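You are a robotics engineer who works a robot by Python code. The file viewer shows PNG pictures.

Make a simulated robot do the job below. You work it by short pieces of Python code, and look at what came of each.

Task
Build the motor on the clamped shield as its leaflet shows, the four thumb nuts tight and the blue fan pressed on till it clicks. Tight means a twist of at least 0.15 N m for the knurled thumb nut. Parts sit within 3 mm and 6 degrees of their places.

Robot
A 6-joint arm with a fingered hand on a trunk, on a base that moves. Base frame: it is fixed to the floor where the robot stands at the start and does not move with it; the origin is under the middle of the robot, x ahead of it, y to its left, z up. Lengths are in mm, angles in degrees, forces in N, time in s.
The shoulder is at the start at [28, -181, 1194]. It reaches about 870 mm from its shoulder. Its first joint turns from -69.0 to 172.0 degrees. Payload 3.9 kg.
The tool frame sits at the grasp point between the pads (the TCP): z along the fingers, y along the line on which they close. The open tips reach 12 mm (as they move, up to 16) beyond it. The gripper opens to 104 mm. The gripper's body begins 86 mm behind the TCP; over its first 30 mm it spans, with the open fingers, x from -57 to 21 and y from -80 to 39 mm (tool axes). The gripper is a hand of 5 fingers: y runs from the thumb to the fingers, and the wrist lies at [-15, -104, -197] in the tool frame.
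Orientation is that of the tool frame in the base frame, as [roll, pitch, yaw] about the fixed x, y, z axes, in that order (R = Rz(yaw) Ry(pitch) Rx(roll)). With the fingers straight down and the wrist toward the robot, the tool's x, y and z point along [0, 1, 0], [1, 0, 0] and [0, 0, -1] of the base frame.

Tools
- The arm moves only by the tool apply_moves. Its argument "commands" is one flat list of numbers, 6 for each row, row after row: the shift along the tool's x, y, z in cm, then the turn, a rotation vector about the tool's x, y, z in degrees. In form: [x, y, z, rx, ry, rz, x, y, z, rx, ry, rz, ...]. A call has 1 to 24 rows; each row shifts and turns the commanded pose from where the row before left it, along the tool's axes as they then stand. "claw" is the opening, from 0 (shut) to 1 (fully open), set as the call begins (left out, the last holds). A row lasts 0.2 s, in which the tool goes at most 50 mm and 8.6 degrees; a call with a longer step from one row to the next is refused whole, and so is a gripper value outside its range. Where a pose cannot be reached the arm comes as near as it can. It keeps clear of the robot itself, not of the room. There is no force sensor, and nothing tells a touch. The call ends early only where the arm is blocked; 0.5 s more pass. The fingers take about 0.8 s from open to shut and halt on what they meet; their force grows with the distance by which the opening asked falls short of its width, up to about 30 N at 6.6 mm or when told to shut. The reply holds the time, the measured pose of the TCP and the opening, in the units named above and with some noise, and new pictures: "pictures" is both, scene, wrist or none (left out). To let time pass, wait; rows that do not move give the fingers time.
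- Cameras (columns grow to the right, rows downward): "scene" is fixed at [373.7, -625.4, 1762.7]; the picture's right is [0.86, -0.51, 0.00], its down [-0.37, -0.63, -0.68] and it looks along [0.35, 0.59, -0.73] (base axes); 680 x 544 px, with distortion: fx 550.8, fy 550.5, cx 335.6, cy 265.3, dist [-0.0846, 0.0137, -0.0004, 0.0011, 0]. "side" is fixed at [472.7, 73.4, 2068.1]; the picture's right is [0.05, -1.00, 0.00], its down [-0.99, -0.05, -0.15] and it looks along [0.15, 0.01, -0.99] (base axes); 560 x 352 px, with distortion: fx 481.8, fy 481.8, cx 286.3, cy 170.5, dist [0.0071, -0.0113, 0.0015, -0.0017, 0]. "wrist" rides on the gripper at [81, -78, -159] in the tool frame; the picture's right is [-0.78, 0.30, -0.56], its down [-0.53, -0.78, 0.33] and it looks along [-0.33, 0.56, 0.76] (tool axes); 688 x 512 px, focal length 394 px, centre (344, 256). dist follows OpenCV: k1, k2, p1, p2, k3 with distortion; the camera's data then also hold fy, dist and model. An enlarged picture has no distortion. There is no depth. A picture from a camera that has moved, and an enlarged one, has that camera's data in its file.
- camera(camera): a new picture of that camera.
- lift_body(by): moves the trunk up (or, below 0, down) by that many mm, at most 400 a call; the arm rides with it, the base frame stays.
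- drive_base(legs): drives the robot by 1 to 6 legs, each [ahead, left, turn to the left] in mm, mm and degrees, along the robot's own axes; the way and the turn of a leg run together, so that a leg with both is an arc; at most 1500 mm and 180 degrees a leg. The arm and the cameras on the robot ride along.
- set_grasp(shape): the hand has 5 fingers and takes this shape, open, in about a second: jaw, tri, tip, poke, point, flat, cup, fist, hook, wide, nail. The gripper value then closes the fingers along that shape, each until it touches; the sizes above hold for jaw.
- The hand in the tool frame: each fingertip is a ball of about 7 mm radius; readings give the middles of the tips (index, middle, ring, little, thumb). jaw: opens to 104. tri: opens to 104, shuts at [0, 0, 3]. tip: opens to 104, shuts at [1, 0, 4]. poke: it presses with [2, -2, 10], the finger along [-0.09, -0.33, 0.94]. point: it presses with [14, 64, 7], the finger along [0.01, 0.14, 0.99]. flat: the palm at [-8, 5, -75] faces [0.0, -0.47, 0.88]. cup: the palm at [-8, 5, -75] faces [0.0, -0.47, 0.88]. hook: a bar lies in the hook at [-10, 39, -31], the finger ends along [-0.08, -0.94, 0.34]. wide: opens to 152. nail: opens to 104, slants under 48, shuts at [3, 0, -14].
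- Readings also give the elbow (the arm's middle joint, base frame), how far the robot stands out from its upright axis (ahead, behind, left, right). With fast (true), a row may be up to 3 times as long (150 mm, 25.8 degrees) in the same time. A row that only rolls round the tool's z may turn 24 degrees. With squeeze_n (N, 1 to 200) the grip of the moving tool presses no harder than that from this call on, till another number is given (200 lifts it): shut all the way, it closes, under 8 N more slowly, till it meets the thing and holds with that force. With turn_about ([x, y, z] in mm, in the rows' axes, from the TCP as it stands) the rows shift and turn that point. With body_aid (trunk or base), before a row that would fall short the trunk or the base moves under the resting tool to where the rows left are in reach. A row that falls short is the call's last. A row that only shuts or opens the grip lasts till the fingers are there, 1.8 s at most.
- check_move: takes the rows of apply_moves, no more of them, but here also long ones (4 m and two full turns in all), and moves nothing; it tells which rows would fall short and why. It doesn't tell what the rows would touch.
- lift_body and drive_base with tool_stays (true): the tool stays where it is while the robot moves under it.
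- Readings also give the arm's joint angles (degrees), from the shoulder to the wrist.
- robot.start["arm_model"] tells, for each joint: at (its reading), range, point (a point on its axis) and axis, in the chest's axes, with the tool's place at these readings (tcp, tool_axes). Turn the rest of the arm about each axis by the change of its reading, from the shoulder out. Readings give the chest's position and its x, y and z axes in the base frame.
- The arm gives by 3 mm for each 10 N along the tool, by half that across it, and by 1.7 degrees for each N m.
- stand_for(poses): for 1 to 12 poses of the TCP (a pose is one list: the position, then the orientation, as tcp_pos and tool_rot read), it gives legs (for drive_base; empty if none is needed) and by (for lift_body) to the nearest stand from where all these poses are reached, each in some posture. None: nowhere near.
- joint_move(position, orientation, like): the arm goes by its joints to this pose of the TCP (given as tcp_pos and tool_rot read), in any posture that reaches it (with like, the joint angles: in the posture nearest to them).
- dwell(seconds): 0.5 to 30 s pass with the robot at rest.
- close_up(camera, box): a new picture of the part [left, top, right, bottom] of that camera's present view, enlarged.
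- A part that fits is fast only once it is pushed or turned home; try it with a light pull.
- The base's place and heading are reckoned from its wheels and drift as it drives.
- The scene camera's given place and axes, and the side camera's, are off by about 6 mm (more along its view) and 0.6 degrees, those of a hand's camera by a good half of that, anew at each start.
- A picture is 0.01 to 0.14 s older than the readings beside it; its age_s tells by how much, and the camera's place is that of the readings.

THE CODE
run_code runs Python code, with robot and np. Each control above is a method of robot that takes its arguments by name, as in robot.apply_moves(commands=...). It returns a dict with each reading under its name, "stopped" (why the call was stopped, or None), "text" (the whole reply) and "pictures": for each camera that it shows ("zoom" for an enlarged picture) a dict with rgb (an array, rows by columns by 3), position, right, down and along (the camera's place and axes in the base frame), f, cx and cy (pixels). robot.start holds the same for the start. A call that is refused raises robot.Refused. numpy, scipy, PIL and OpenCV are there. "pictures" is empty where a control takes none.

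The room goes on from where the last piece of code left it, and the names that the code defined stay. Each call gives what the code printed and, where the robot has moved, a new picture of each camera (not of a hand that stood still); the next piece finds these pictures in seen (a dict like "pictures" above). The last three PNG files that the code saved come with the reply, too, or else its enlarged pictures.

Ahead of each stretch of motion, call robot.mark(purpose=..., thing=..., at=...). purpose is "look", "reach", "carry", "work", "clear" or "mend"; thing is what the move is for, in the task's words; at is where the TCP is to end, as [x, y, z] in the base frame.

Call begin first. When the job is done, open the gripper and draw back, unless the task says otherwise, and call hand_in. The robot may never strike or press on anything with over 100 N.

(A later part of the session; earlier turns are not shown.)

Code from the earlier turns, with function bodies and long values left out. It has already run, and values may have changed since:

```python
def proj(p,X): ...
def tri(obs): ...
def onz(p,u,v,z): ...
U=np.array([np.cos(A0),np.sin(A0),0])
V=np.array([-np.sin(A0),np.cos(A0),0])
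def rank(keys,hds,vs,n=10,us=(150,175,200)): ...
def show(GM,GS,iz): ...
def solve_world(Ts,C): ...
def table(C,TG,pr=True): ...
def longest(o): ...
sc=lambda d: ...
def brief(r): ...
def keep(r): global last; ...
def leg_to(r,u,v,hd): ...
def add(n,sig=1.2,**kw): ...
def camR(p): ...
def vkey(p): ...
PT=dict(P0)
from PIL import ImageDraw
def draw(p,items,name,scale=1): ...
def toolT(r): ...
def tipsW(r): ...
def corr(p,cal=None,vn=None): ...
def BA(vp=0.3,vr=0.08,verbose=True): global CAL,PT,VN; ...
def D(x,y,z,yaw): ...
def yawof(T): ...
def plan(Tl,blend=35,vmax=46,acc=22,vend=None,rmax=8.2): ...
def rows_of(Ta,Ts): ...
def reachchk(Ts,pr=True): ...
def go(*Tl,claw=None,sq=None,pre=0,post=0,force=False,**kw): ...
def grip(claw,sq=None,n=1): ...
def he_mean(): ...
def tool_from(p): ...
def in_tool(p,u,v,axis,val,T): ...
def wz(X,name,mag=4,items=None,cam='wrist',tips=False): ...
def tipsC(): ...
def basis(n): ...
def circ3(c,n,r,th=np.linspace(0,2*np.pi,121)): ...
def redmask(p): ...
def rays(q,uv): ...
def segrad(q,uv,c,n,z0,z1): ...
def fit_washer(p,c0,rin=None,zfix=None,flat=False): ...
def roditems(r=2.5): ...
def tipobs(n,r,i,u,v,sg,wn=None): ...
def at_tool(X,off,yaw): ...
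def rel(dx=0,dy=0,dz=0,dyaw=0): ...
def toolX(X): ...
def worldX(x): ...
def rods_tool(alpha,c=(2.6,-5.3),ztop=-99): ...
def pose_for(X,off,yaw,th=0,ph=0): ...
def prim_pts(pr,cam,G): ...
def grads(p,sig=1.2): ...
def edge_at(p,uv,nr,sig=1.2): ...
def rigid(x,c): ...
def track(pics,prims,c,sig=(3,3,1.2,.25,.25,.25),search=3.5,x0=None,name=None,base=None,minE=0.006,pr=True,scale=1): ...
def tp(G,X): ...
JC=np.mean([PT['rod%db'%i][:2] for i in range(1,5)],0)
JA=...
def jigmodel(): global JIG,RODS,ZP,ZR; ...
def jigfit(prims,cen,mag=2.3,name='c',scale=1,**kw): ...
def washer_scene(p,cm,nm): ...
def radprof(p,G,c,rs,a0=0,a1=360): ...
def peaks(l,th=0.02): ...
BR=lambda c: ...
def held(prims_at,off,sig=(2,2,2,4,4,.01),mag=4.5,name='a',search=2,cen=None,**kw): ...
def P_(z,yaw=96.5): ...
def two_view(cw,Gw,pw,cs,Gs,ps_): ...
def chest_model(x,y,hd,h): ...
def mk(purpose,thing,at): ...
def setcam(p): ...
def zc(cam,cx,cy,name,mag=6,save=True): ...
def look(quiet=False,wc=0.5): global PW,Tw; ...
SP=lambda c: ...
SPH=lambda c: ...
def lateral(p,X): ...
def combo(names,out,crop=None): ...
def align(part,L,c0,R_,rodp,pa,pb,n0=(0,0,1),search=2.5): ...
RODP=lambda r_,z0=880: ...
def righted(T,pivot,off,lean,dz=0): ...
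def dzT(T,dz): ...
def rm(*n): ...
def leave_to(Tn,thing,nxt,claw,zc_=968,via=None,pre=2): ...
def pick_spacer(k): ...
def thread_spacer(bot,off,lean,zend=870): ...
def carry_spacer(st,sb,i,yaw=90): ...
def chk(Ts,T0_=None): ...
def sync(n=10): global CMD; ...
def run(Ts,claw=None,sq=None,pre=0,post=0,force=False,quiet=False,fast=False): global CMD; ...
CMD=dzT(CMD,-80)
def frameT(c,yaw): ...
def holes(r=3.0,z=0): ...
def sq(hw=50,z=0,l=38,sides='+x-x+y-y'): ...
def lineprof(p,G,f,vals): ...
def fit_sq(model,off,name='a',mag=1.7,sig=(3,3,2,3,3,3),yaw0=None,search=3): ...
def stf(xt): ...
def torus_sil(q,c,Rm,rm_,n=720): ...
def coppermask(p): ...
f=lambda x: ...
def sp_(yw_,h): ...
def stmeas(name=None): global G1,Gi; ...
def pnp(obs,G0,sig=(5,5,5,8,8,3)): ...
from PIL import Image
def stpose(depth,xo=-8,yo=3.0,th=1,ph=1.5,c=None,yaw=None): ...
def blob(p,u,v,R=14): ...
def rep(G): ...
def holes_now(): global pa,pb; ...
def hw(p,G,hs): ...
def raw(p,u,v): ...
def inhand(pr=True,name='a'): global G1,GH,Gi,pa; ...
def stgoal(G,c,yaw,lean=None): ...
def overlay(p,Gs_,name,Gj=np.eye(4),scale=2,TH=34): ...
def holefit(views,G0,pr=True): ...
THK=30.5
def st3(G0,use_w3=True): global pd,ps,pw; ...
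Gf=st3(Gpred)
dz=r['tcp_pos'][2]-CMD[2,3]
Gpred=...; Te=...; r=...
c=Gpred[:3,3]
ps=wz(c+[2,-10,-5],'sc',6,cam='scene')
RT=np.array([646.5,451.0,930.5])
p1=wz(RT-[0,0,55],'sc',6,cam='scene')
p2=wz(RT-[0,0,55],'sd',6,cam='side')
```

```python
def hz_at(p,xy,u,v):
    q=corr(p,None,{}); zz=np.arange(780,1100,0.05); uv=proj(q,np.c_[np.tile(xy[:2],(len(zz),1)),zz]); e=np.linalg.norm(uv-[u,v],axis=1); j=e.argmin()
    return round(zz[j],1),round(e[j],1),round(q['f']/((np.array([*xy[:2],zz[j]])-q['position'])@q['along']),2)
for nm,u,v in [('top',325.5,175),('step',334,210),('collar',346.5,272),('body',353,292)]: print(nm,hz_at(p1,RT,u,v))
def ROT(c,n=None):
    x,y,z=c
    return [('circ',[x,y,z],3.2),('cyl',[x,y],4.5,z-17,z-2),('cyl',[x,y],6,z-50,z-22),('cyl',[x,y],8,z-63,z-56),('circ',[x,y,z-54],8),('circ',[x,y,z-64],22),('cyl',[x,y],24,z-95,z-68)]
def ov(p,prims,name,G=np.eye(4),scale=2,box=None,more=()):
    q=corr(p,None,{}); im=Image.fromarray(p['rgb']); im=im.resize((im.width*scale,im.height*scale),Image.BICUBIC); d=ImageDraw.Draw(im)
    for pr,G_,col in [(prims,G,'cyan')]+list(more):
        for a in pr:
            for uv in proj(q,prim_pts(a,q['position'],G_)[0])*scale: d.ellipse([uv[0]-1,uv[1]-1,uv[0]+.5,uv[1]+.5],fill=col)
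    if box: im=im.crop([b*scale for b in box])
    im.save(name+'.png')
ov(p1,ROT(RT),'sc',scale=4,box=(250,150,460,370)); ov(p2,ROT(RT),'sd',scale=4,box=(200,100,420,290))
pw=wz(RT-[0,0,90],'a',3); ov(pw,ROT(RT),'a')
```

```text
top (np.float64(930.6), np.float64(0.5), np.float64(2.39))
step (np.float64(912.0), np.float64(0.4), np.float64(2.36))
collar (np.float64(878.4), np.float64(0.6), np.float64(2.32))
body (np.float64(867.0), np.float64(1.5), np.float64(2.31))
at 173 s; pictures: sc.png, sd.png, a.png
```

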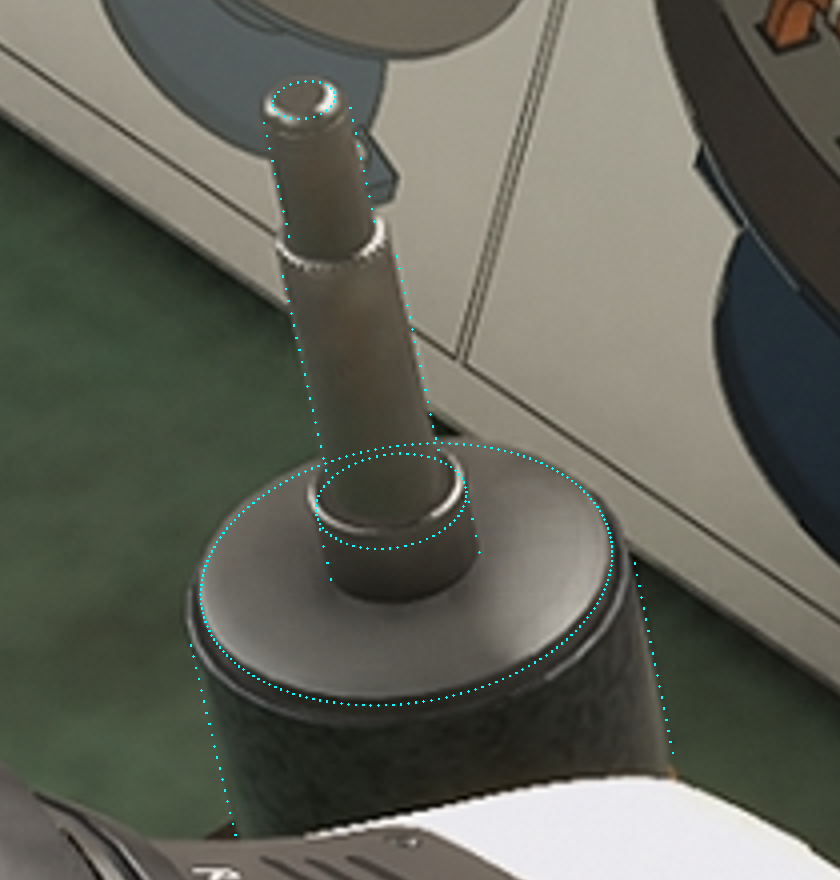

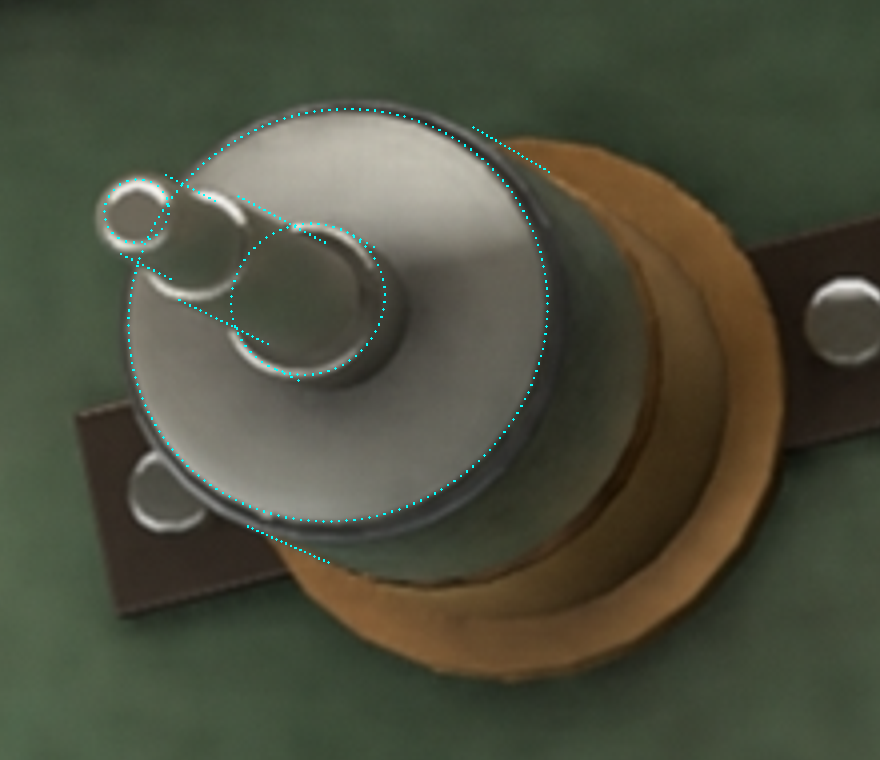

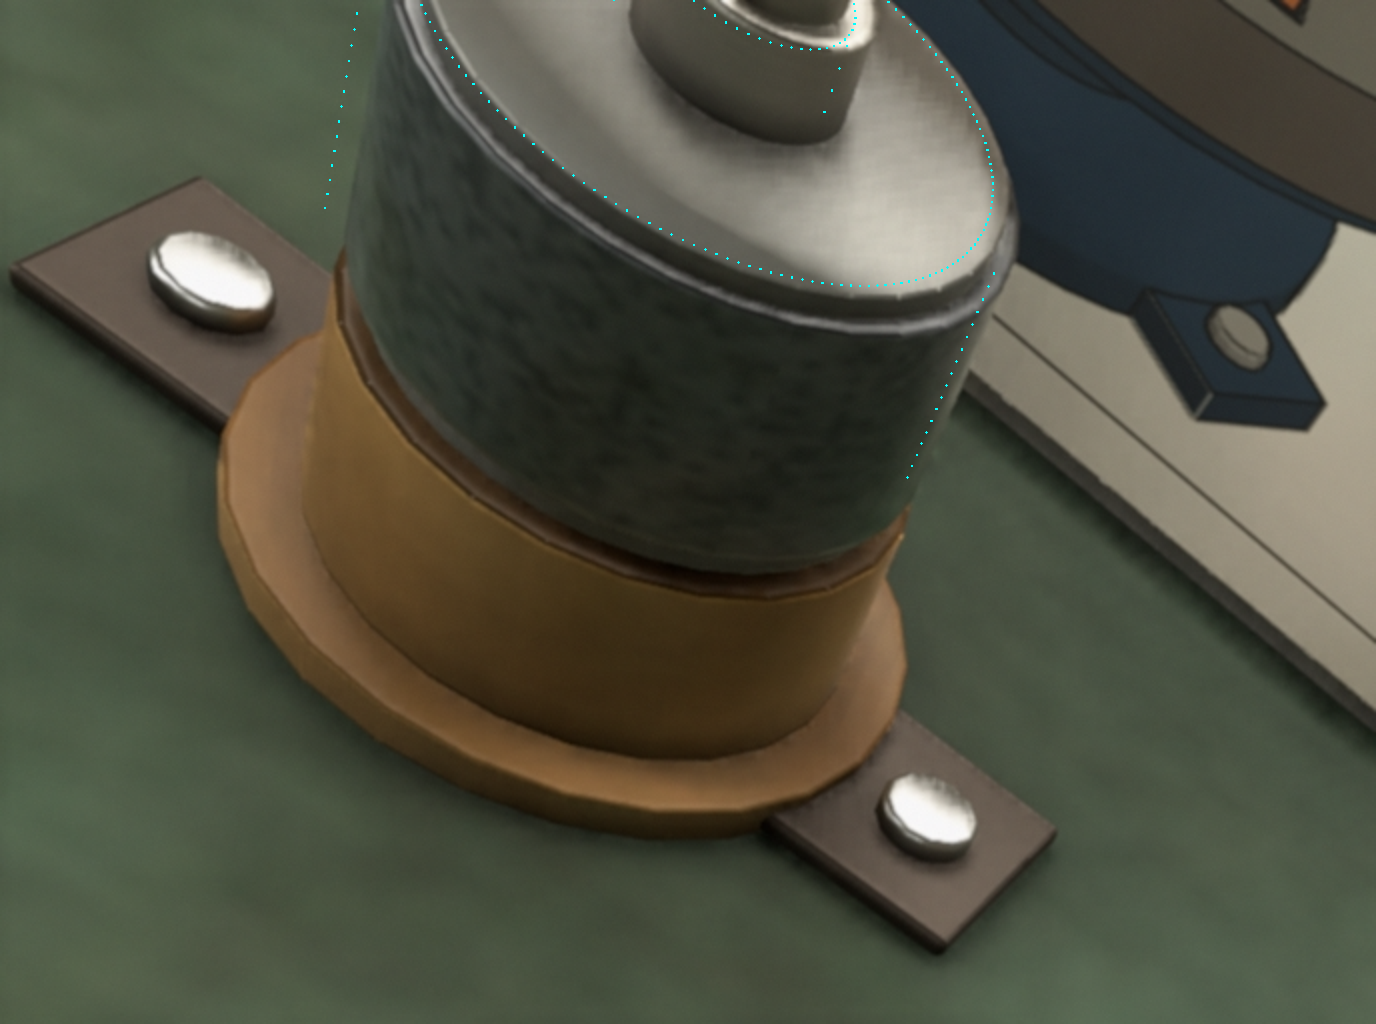

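```python
for yaw in (105,115,125,135,150):
    Ts=[dzT(CMD,80),D(*RT[:2],960,yaw),D(*RT[:2],903,yaw),D(*RT[:2],1030,yaw),D(*JC,1030,yaw),D(*JC,935,yaw)]
    P=plan([CMD]+Ts,blend=5)
    print(yaw,reachchk(P,False),chk(Ts)['text'].split('\n')[0])
```

```text
105 (np.float64(0.0), np.float64(52.258563124046724)) would fall short: row 2, 3, 4, 5 (row 2: the arm would meet the robot's body; short by 108.0 mm and 4.0 degrees; another posture of the arm reaches the last pose; with body_aid the robot looks for a place from which the rows are in reach)
115 (np.float64(1.843484220403667), np.float64(46.98196361736371)) would fall short: row 2, 3, 4 (row 2: the arm would meet the robot's body; short by 83.0 mm and 4.0 degrees; another posture of the arm reaches the last pose; with body_aid the robot looks for a place from which the rows are in reach)
125 (np.float64(2.345152504815161), np.float64(45.14046402397185)) would fall short: row 2, 3, 4 (row 2: the arm would meet the robot's body; short by 9.0 mm and 1.0 degrees; another posture of the arm reaches the last pose; with body_aid the robot looks for a place from which the rows are in reach)
135 (np.float64(3.5692963306036347), np.float64(46.05049571633405)) every row is in reach
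150 (np.float64(3.337040319965041), np.float64(49.83034198960167)) every row is in reach
at 173 s; pictures: scene, wrist, side
```

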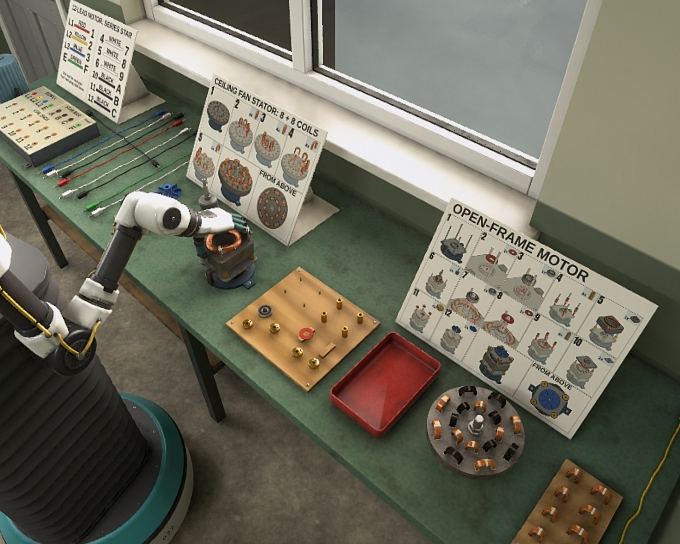

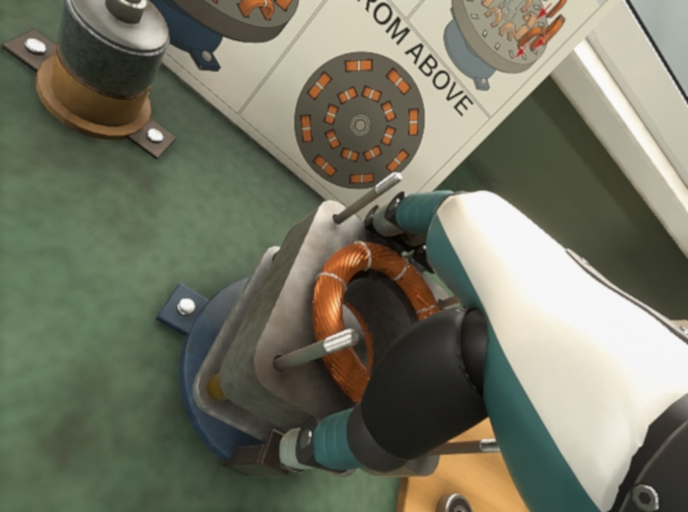

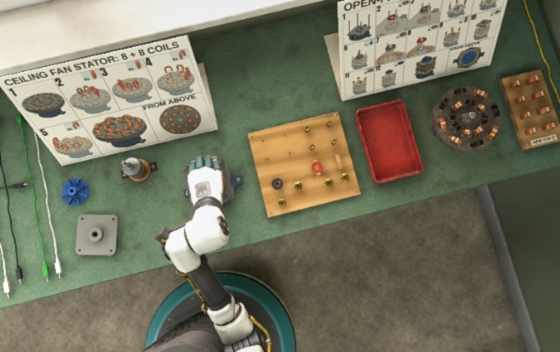

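```python
mk('clear','stator',[CMD[0,3],CMD[1,3],CMD[2,3]+85])
r=run([],claw=0.86,pre=2); print(r['fingertips'])
r=keep(robot.lift_body(by=85)); print(r['text'])
CMD=dzT(CMD,85); sync()
for yaw in (125,135,145):
    Ts=[D(*RT[:2],960,yaw),D(*RT[:2],903,yaw),D(*RT[:2],1030,yaw),D(*JC,1030,120),D(*JC,935,120)]
    P=plan([CMD]+Ts,blend=5)
    print(yaw,reachchk(P,False),chk(Ts)['text'].split('\n')[0])
look(); Gst=frameT(np.array([*JC,898.]),JA)
ps=wz([*JC,890],'sc',6,cam='scene'); overlay(ps,Gst,'sc',TH=THK)
```

```text
t 175.0 n 2 pos [604.6, 257.7, 879.1] rot [173.8, 2.9, 107.5] w 132.7 dev [-0.8  0.2  2.3] m 25 sv 79
[[5.9, 72.0, -5.6], [-10.9, 73.3, -4.3], [-26.4, 73.4, -8.6], [-44.7, 75.6, -36.6], [0.7, -73.7, -6.2]]
time: 176.6
tcp_pos: [603.2, 258.2, 960.1]
tool_rot: [174.2, 2.6, 107.3]
gripper_width: 130.9
shape: wide
fingertips: [[5.9, 72.0, -5.6], [-10.9, 73.3, -4.3], [-26.4, 73.4, -8.6], [-43.1, 69.5, -28.9], [0.7, -72.8, -5.6]]
joint angles: [3.2, 4.3, 0.0, 117.4, -6.3, -78.9, 10.5]
elbow: [222.1, 131.5, 1010.8]
trunk travel left (down, up): [-440.0, 17.0]
robot x, y, heading: [72.2, 284.8, 28.4]
stands out: [538.0, 286.0, 284.0, 340.0]
chest position: [47.9, 268.3, 1337.4]
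chest axes: [[0.8783, 0.478, -0.0015], [-0.478, 0.8783, 0.0022], [0.0024, -0.0013, 1.0]]
   sync [-0.41  0.09  0.03]
125 (np.float64(9.26364300418809), np.float64(61.78320539291835)) would fall short: row 1, 2, 3 (row 1: the arm would meet the robot's body; short by 60.0 mm and 6.0 degrees; another posture of the arm reaches the last pose; with body_aid the robot looks for a place from which the rows are in reach)
135 (np.float64(12.094682392665348), np.float64(62.06045646525487)) every row is in reach
145 (np.float64(14.999182057744026), np.float64(62.55621425565796)) every row is in reach
   read-cmd [-1.3  0.9 -0.7] rot [-0.03  0.15 -0.12]
at 177 s; pictures: scene, wrist, side, sc.png
```

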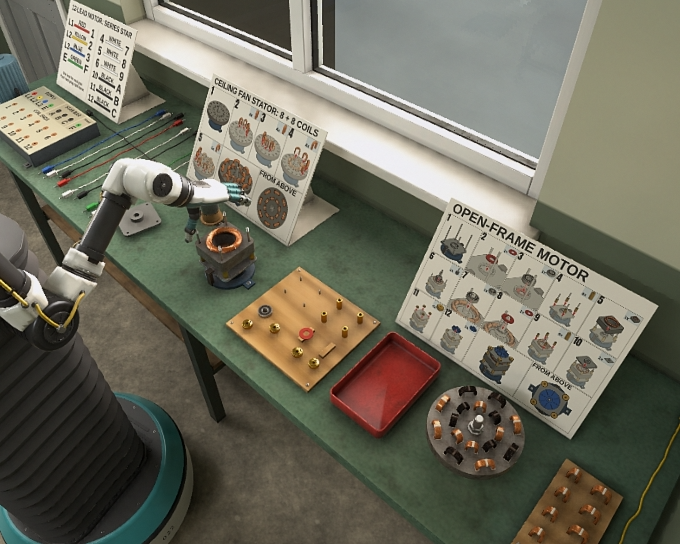

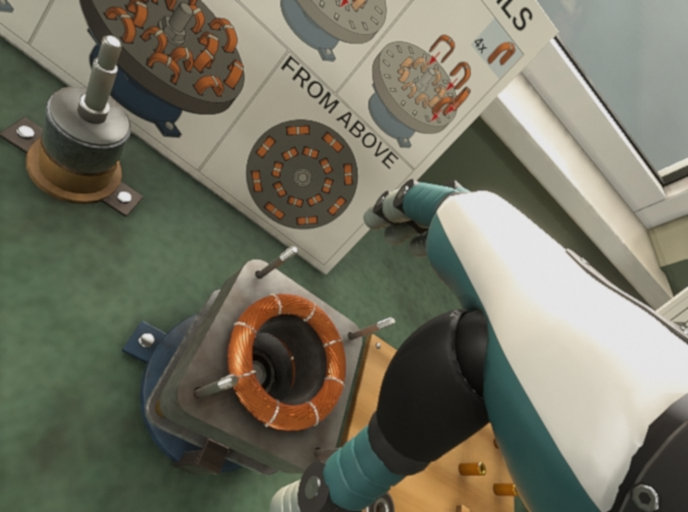

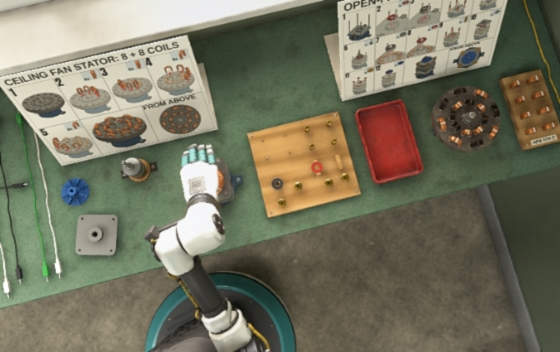

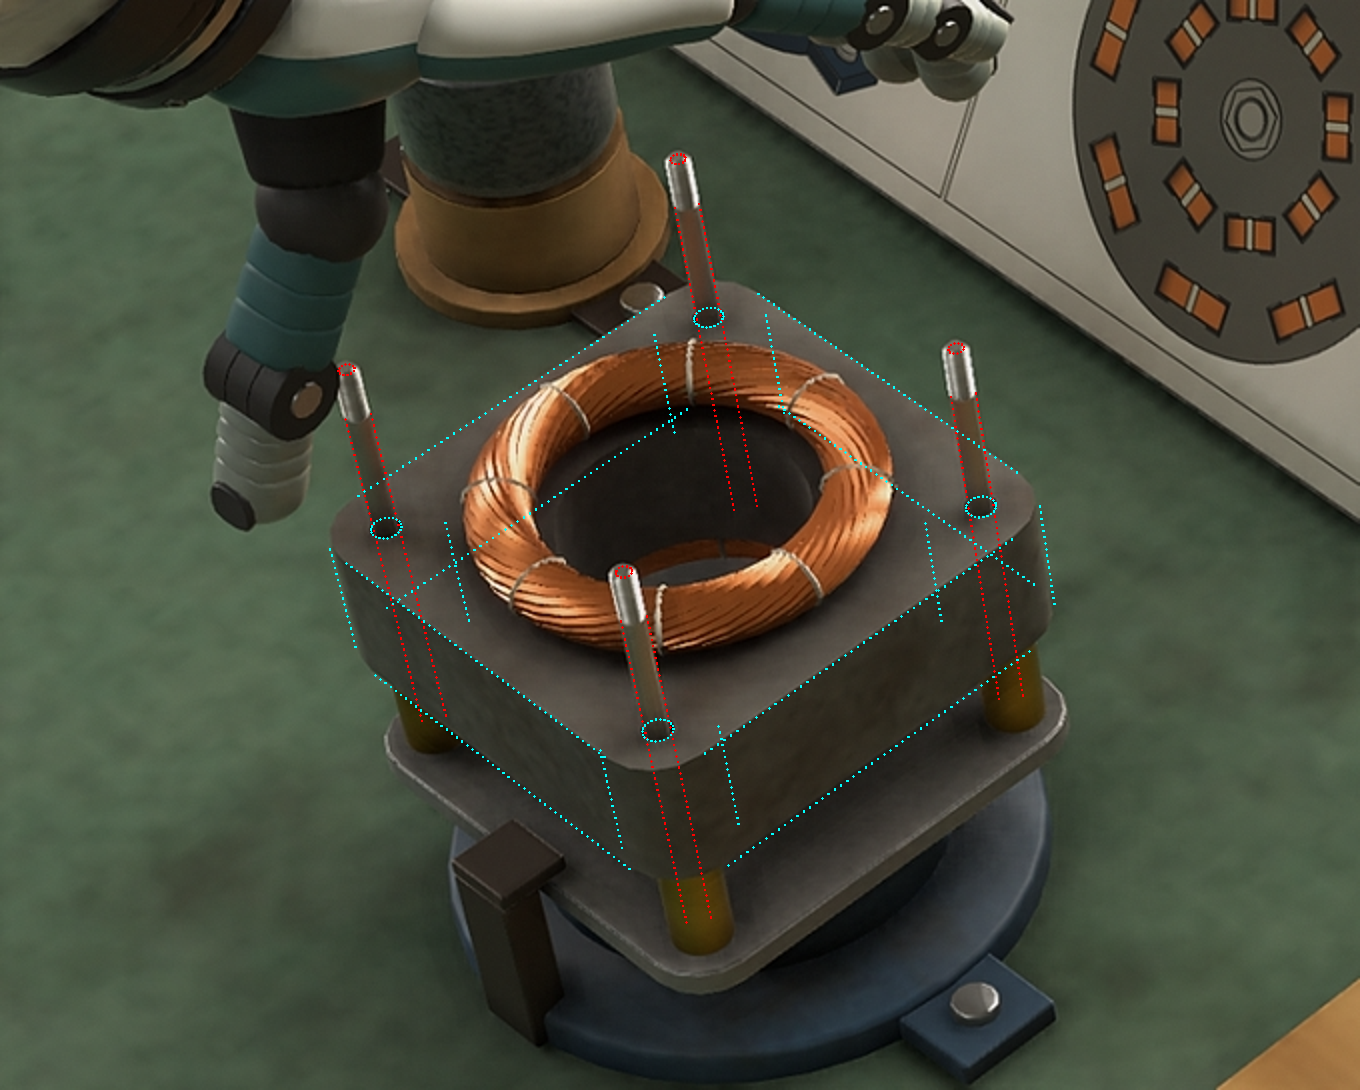

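```python
RG=np.array([-1.4,-0.1,4.0]); yr=140
Tg=pose_for([RT[0],RT[1],900],RG,yr,0.4,1.9); Th=dzT(Tg,44)
mk('reach','rotor',Tg[:3,3])
r=keep(robot.set_grasp(shape='tri'))
m=D(0.5*(CMD[0,3]+Th[0,3])+8,0.5*(CMD[1,3]+Th[1,3]),975,130)
r=go(m,dzT(Th,12),Th,claw=0.3,blend=[50,12],vend=10); print(r['fingertips'],r['joint angles'])
look()
def ROT(c,full=True):
    x,y,z=c
    return [('cyl',[x,y],4.35,z-17,z-3,1.0),('cyl',[x,y],5.9,z-50,z-21,1.0),('arc',[x,y,z-52.1],7.8,'n'),('cyl',[x,y],7.9,z-62,z-54,1.0),('arc',[x,y,z-63.5],21.9,'f',80),('cyl',[x,y],23.75,z-92,z-69,1.0)]
pw=wz(RT-[0,0,40],'a',2.6); G=track([pw],ROT(RT),RT-[0,0,40],sig=(3,3,1,.3,.3,.01),search=3,name='a')
ps=wz(RT-[0,0,30],'sc',6,cam='scene'); G2=track([ps],ROT(RT),RT-[0,0,40],sig=(3,3,1,.3,.3,.01),search=2,name='sc',scale=2)
```

```text
t 180.0 n 8 pos [644.9, 454.2, 949.8] rot [178.2, 0.2, 139.9] w 28.7 dev [-0.5  2.3  1.8] m 14 sv 83
[[8.7, 23.5, 4.3], [-9.2, 23.0, 3.7], [-25.2, -7.2, -55.7], [-36.0, -8.0, -62.1], [0.5, -23.7, 2.3]] [27.8, -9.5, 0.0, 85.8, 3.7, -76.9, -19.4]
   read-cmd [-0.4  1.6  1.1] rot [ 0.04  0.26 -0.14]
   fit [ 2.26 -1.95 -0.37  0.09 -0.05  0.  ] sd [0.4  0.05 0.66 0.1  0.27 0.01] pts 123 / 252 mad 0.149
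   fit [ 0.29  1.03  0.   -0.06 -0.27 -0.  ] sd [0.32 1.15 0.91 0.28 0.16 0.01] pts 105 / 252 mad 0.214
at 180 s; pictures: scene, wrist, side, a.png, sc.png
```

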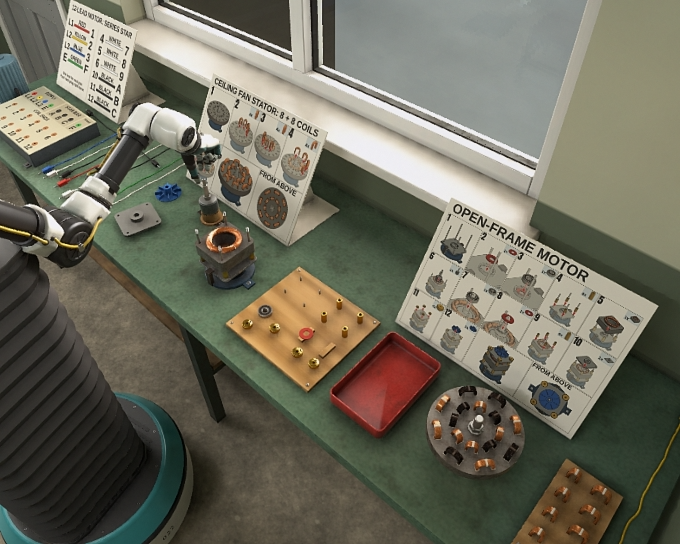

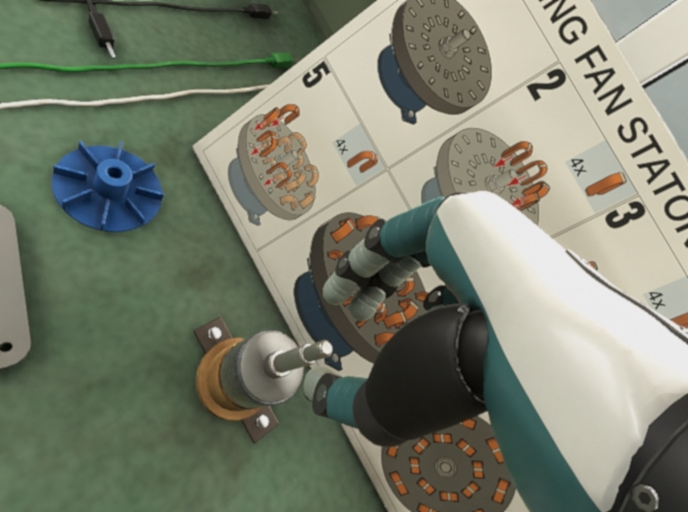

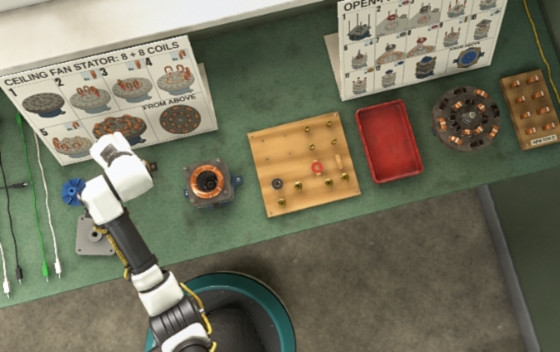

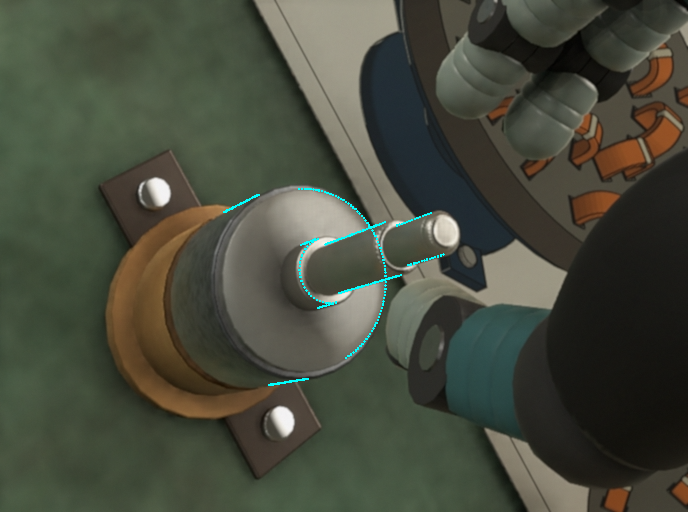

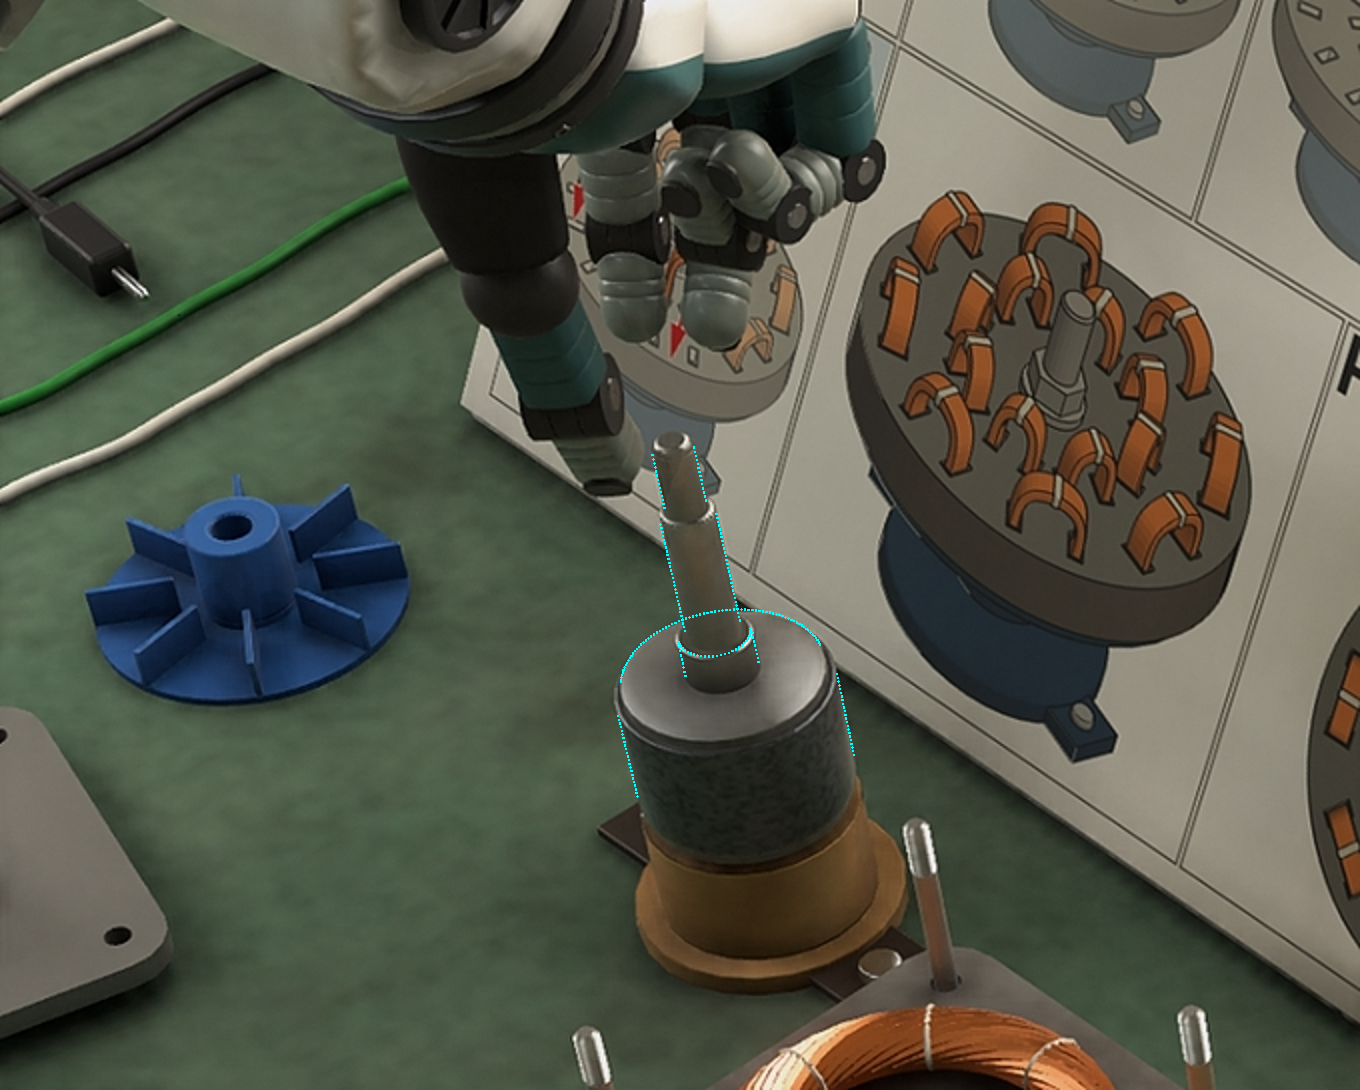

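```python
Rp=tp(G,[RT[0],RT[1],900]); d=Rp-worldX(RG); print(d)
T1=rel(d[0],d[1],-10); T2=rel(*d)
r=go(T1,T2,blend=6,vmax=16,acc=10,vend=6)
r=grip(0,14); look()
c0=worldX(RG)+[0,0,30.5]
pw=wz(c0-[0,0,45],'a',2.2); Gr=track([pw],ROT(c0)[:2]+ROT(c0)[2:],c0-[0,0,30],sig=(2,2,1,1,1,.01),search=2,name='a')
print('top in tool',toolX(tp(Gr,c0)),'lean',np.degrees(Gr[:2,2]))
ps=wz(RT-[0,0,30],'sc',6,cam='scene')
```

```text
[  2.45  -2.74 -44.9 ]
t 181.2 n 5 pos [647.5, 448.7, 902.6] rot [178.2, 0.1, 139.9] w 28.7 dev [-0.3 -0.5 -0.5] m 14 sv 104
t 182.8 n 1 pos [647.2, 448.9, 902.5] rot [178.2, 0.1, 139.9] w 2.9 dev [-0.6 -0.3 -0.6] m 15 sv 104
   tips [[10.0, 5.0, 4.3], [-9.0, 8.2, 3.7], [0.5, -11.4, 2.5]]
   read-cmd [-0.7  0.2 -0.6] rot [ 0.14  0.4  -0.1 ]
   fit [ 1.26  1.03 -0.6  -0.08 -1.29  0.  ] sd [0.45 0.07 0.63 0.13 0.51 0.01] pts 74 / 252 mad 0.181
top in tool [ -1.16   2.   -25.84] lean [-1.29  0.08]
at 183 s; pictures: scene, wrist, side, a.png, sc.png
```

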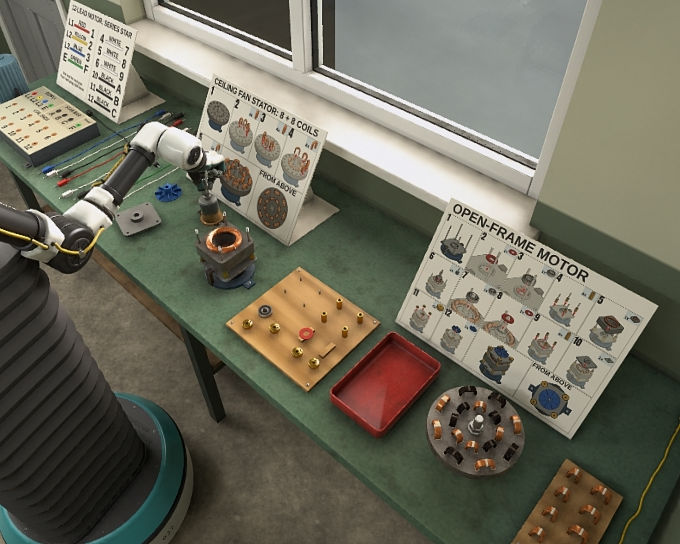

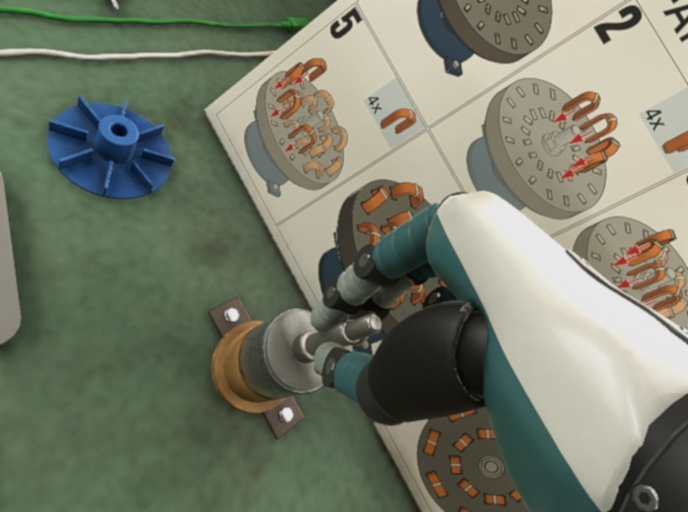

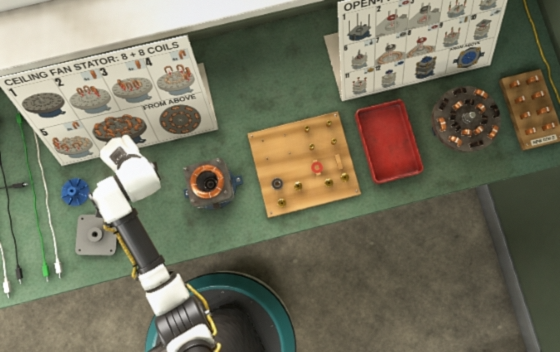

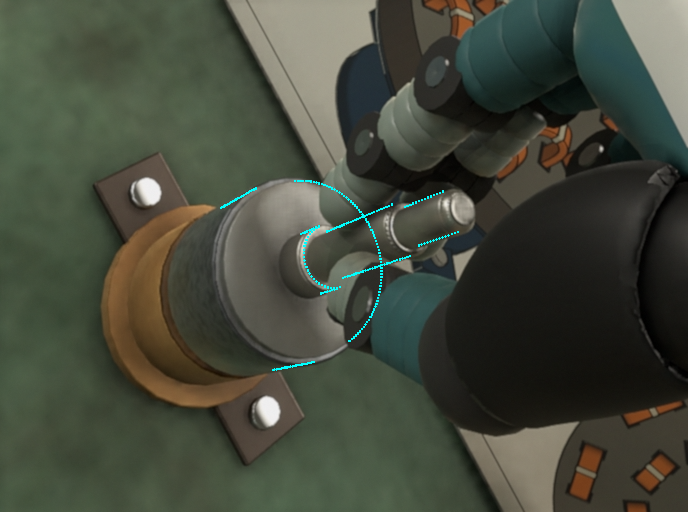

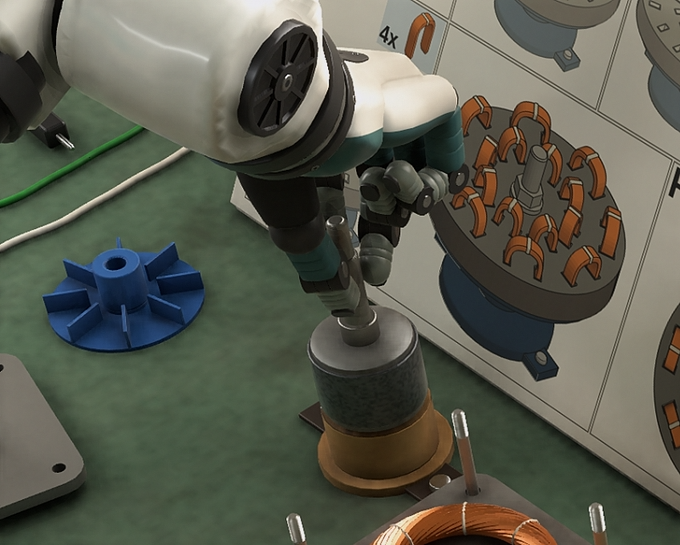

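```python
mk('carry','rotor',[*JC,935])
r=go(rel(0,0,50),vmax=14,acc=5,vend=8); print(r['fingertips'])
look(); c0=worldX([-0.8,1.5,-26.5])
pw=wz(c0-[0,0,55],'a',2.2); ps=wz(c0-[0,0,65],'sc',6,cam='scene')
Gr=track([pw,ps],ROT(c0),c0-[0,0,30],sig=(2,2,2,3,3,.01),search=2,name='a')
print('top in tool',toolX(tp(Gr,c0)),'lean',np.degrees(Gr[:2,2]),tp(Gr,c0))
ov(ps,ROT(c0),'sc',Gr); rm('a1')
```

```text
t 185.1 n 6 pos [647.2, 448.0, 954.4] rot [178.2, 0.1, 139.9] w 0.1 dev [-0.6 -1.2  1.3] m 15 sv 104
[[8.6, -0.1, 2.8], [-10.0, 3.8, 1.7], [-25.6, -3.3, -66.2], [-37.0, -5.7, -70.2], [-0.2, 0.3, -0.7]]
   read-cmd [-1.  -0.7  0.8] rot [ 0.03  0.33 -0.19]
   fit [ 0.43 -1.87 -0.45 -0.66 -0.03  0.  ] sd [0.16 0.11 0.38 0.22 0.3  0.01] pts 53 / 504 mad 0.293
top in tool [ -2.1    0.59 -26.07] lean [-0.03  0.66] [648.78 447.34 979.58]
at 185 s; pictures: scene, wrist, side, a.png, sc.png
```

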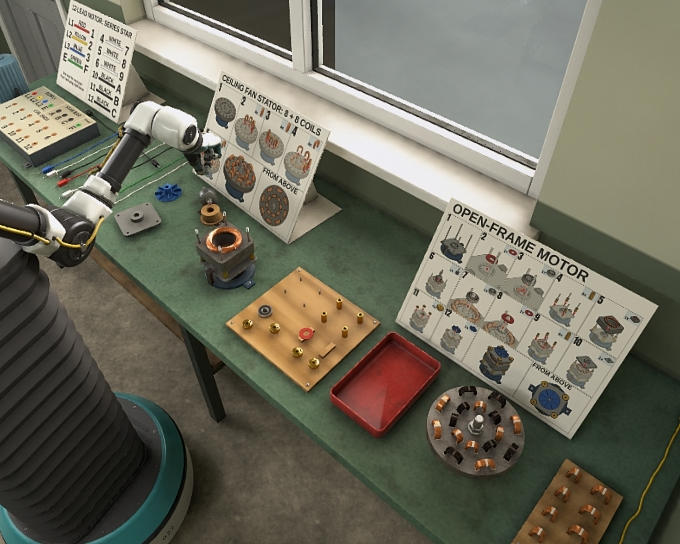

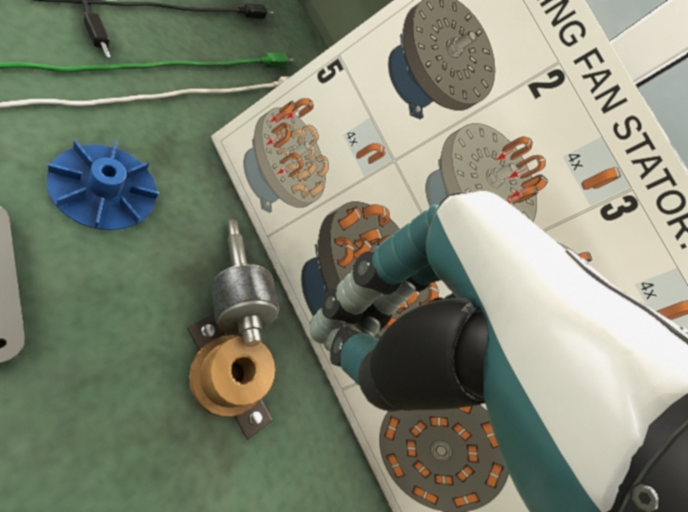

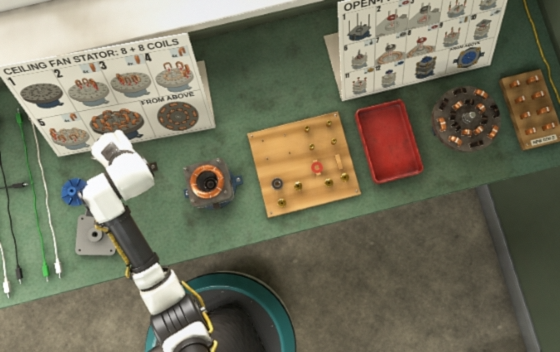

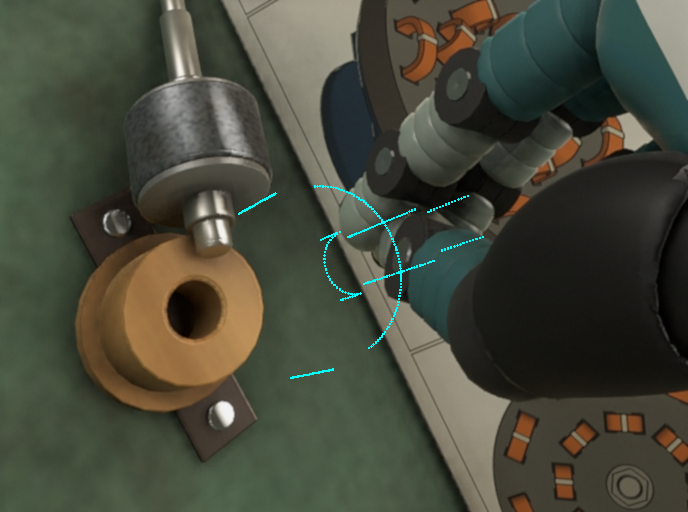

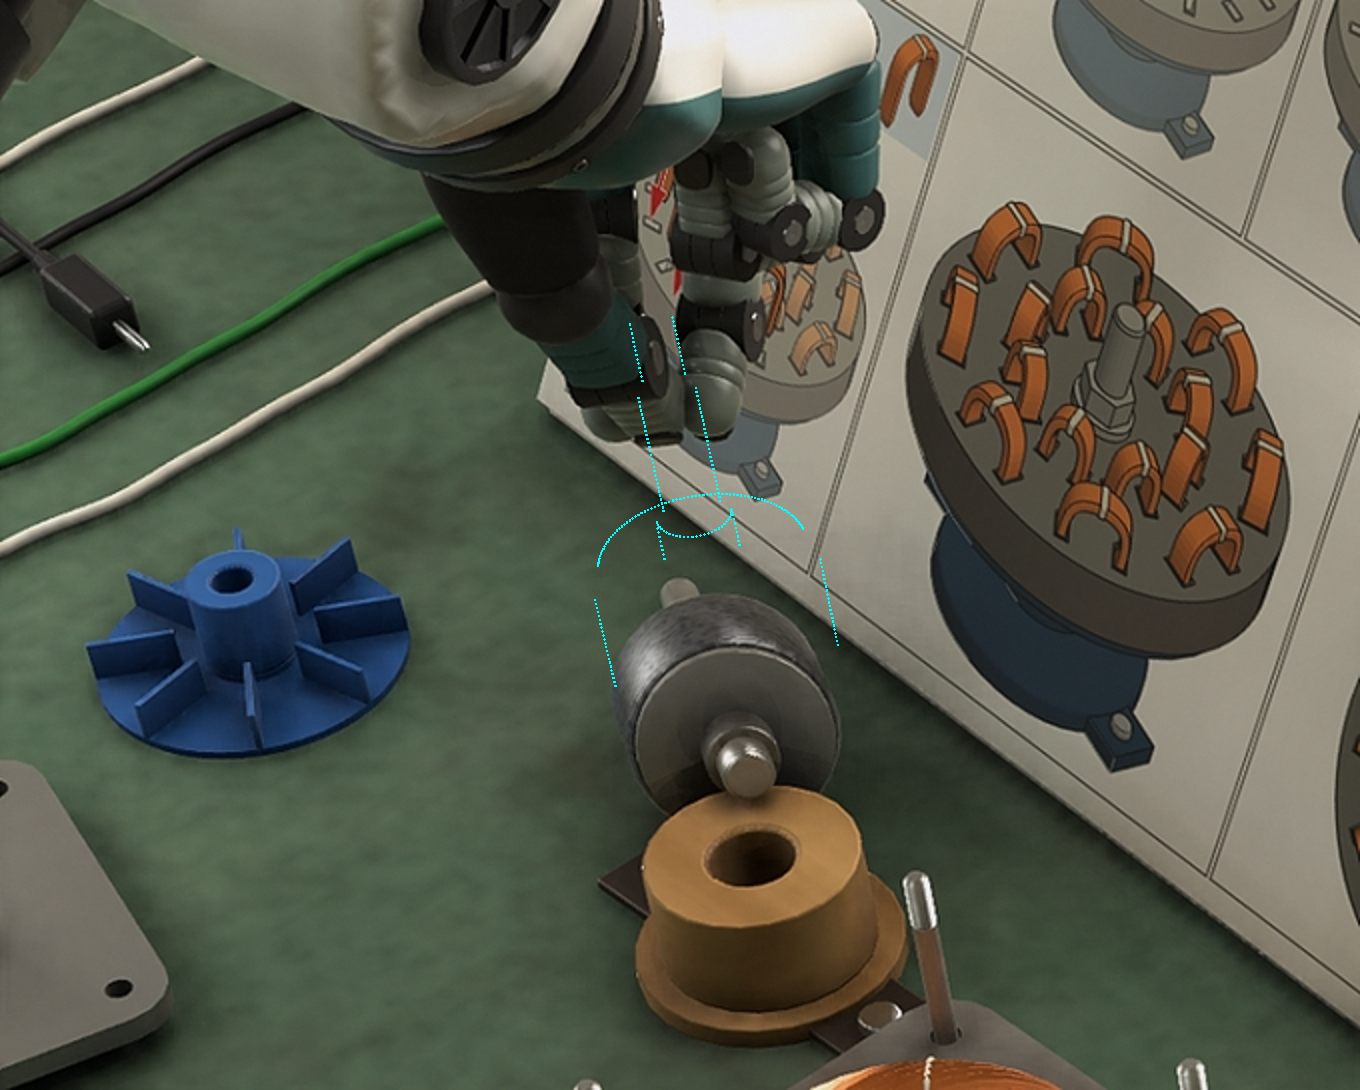

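```python
look()
cz=np.array([655,490,825.])
pw=wz(cz,'a',2.6); ps=wz(cz,'sc',6,cam='scene'); pd=wz(cz,'sd',6,cam='side')
```

```text
read-cmd [-1.  -0.7  0.8] rot [ 0.03  0.33 -0.19]
at 185 s; pictures: a.png, sc.png, sd.png
```

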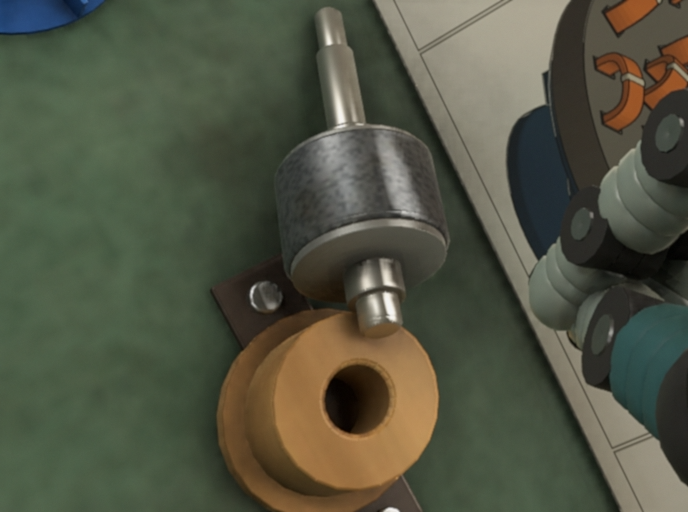

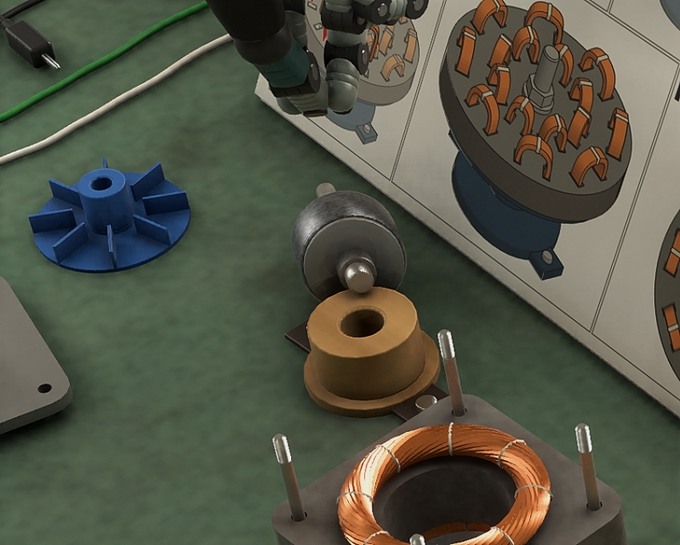

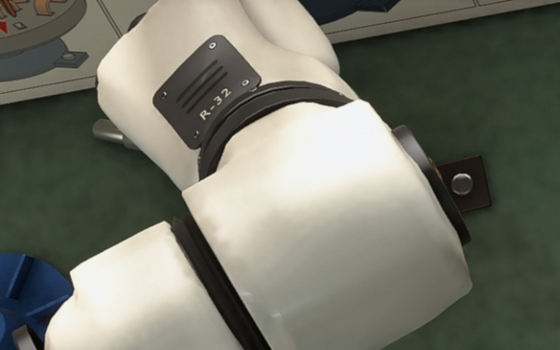

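```python
q=[corr(p,None,{}) for p in (pw,ps,pd)]
tipL,e1=tri([(q[0],328,14),(q[1],325,189),(q[2],98,128)]); print('long tip',tipL,e1)
tipS,e2=tri([(q[0],381,329),(q[1],360,283)]); print('short tip',tipS,e2)
hole,e3=tri([(q[0],358,399),(q[1],362,323)]); print('holder hole',hole,e3)
ax=tipL-tipS; print(np.linalg.norm(ax),np.degrees(np.arctan2(ax[1],ax[0])),np.degrees(np.arcsin(ax[2]/np.linalg.norm(ax))))
for p,pts in ((q[1],[(255,93),(500,286),(680,424)]),(q[0],[(372,0),(622,510)]),(q[2],[(0,104),(100,87),(560,0)])):
    for u,v in pts:
        X=onz(p,u,v,801.5); print(p['cam'],X.round(0),'u',round(X[:2]@U[:2]),'v',round(X[:2]@V[:2]))
def axframe(o,z):
    z=np.array(z,float)/np.linalg.norm(z); x=np.cross([0,0,1.],z) if abs(z[2])<0.99 else np.cross([0,1.,0],z); x/=np.linalg.norm(x); G=np.eye(4); G[:3,:3]=np.c_[x,np.cross(z,x),z]; G[:3,3]=o; return G
RM=[('cyl',[0,0],4.35,-17,-3,1.0),('cyl',[0,0],5.9,-50,-21,1.0),('cyl',[0,0],23.75,-94,-67,1.0),('circ',[0,0,-98],21.9),('cyl',[0,0],7.9,-108,-100,1.0),('circ',[0,0,-109.5],7.9),('cyl',[0,0],5.9,-118,-111,1.0),('circ',[0,0,-121],4.3)]
Gl=axframe(tipS+ax/np.linalg.norm(ax)*121,ax)
ov(pw,RM,'a',Gl); ov(ps,RM,'sc',Gl,scale=4,box=(260,160,460,400))
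```

```text
long tip [675.92 576.4  807.79] [0.7338297687407976, 0.08350019286157567, 0.8077053003589695]
short tip [653.55 465.28 840.47] [0.4536875575582476, 0.45368755755826934]
holder hole [646.17 448.9  832.49] [0.3152462434528622, 0.3152462434527823]
117.97371775014643 78.61730776451631 -16.07965997908937
scene [677. 672. 802.] u 842 v 449
scene [720. 476. 802.] u 826 v 249
scene [749. 349. 801.] u 817 v 119
wrist [697. 583. 802.] u 835 v 359
wrist [742. 390. 802.] u 823 v 160
side [686. 625. 802.] u 837 v 401
side [695. 581. 802.] u 833 v 356
side [743. 379. 802.] u 820 v 149
at 185 s; pictures: a.png, sc.png
```

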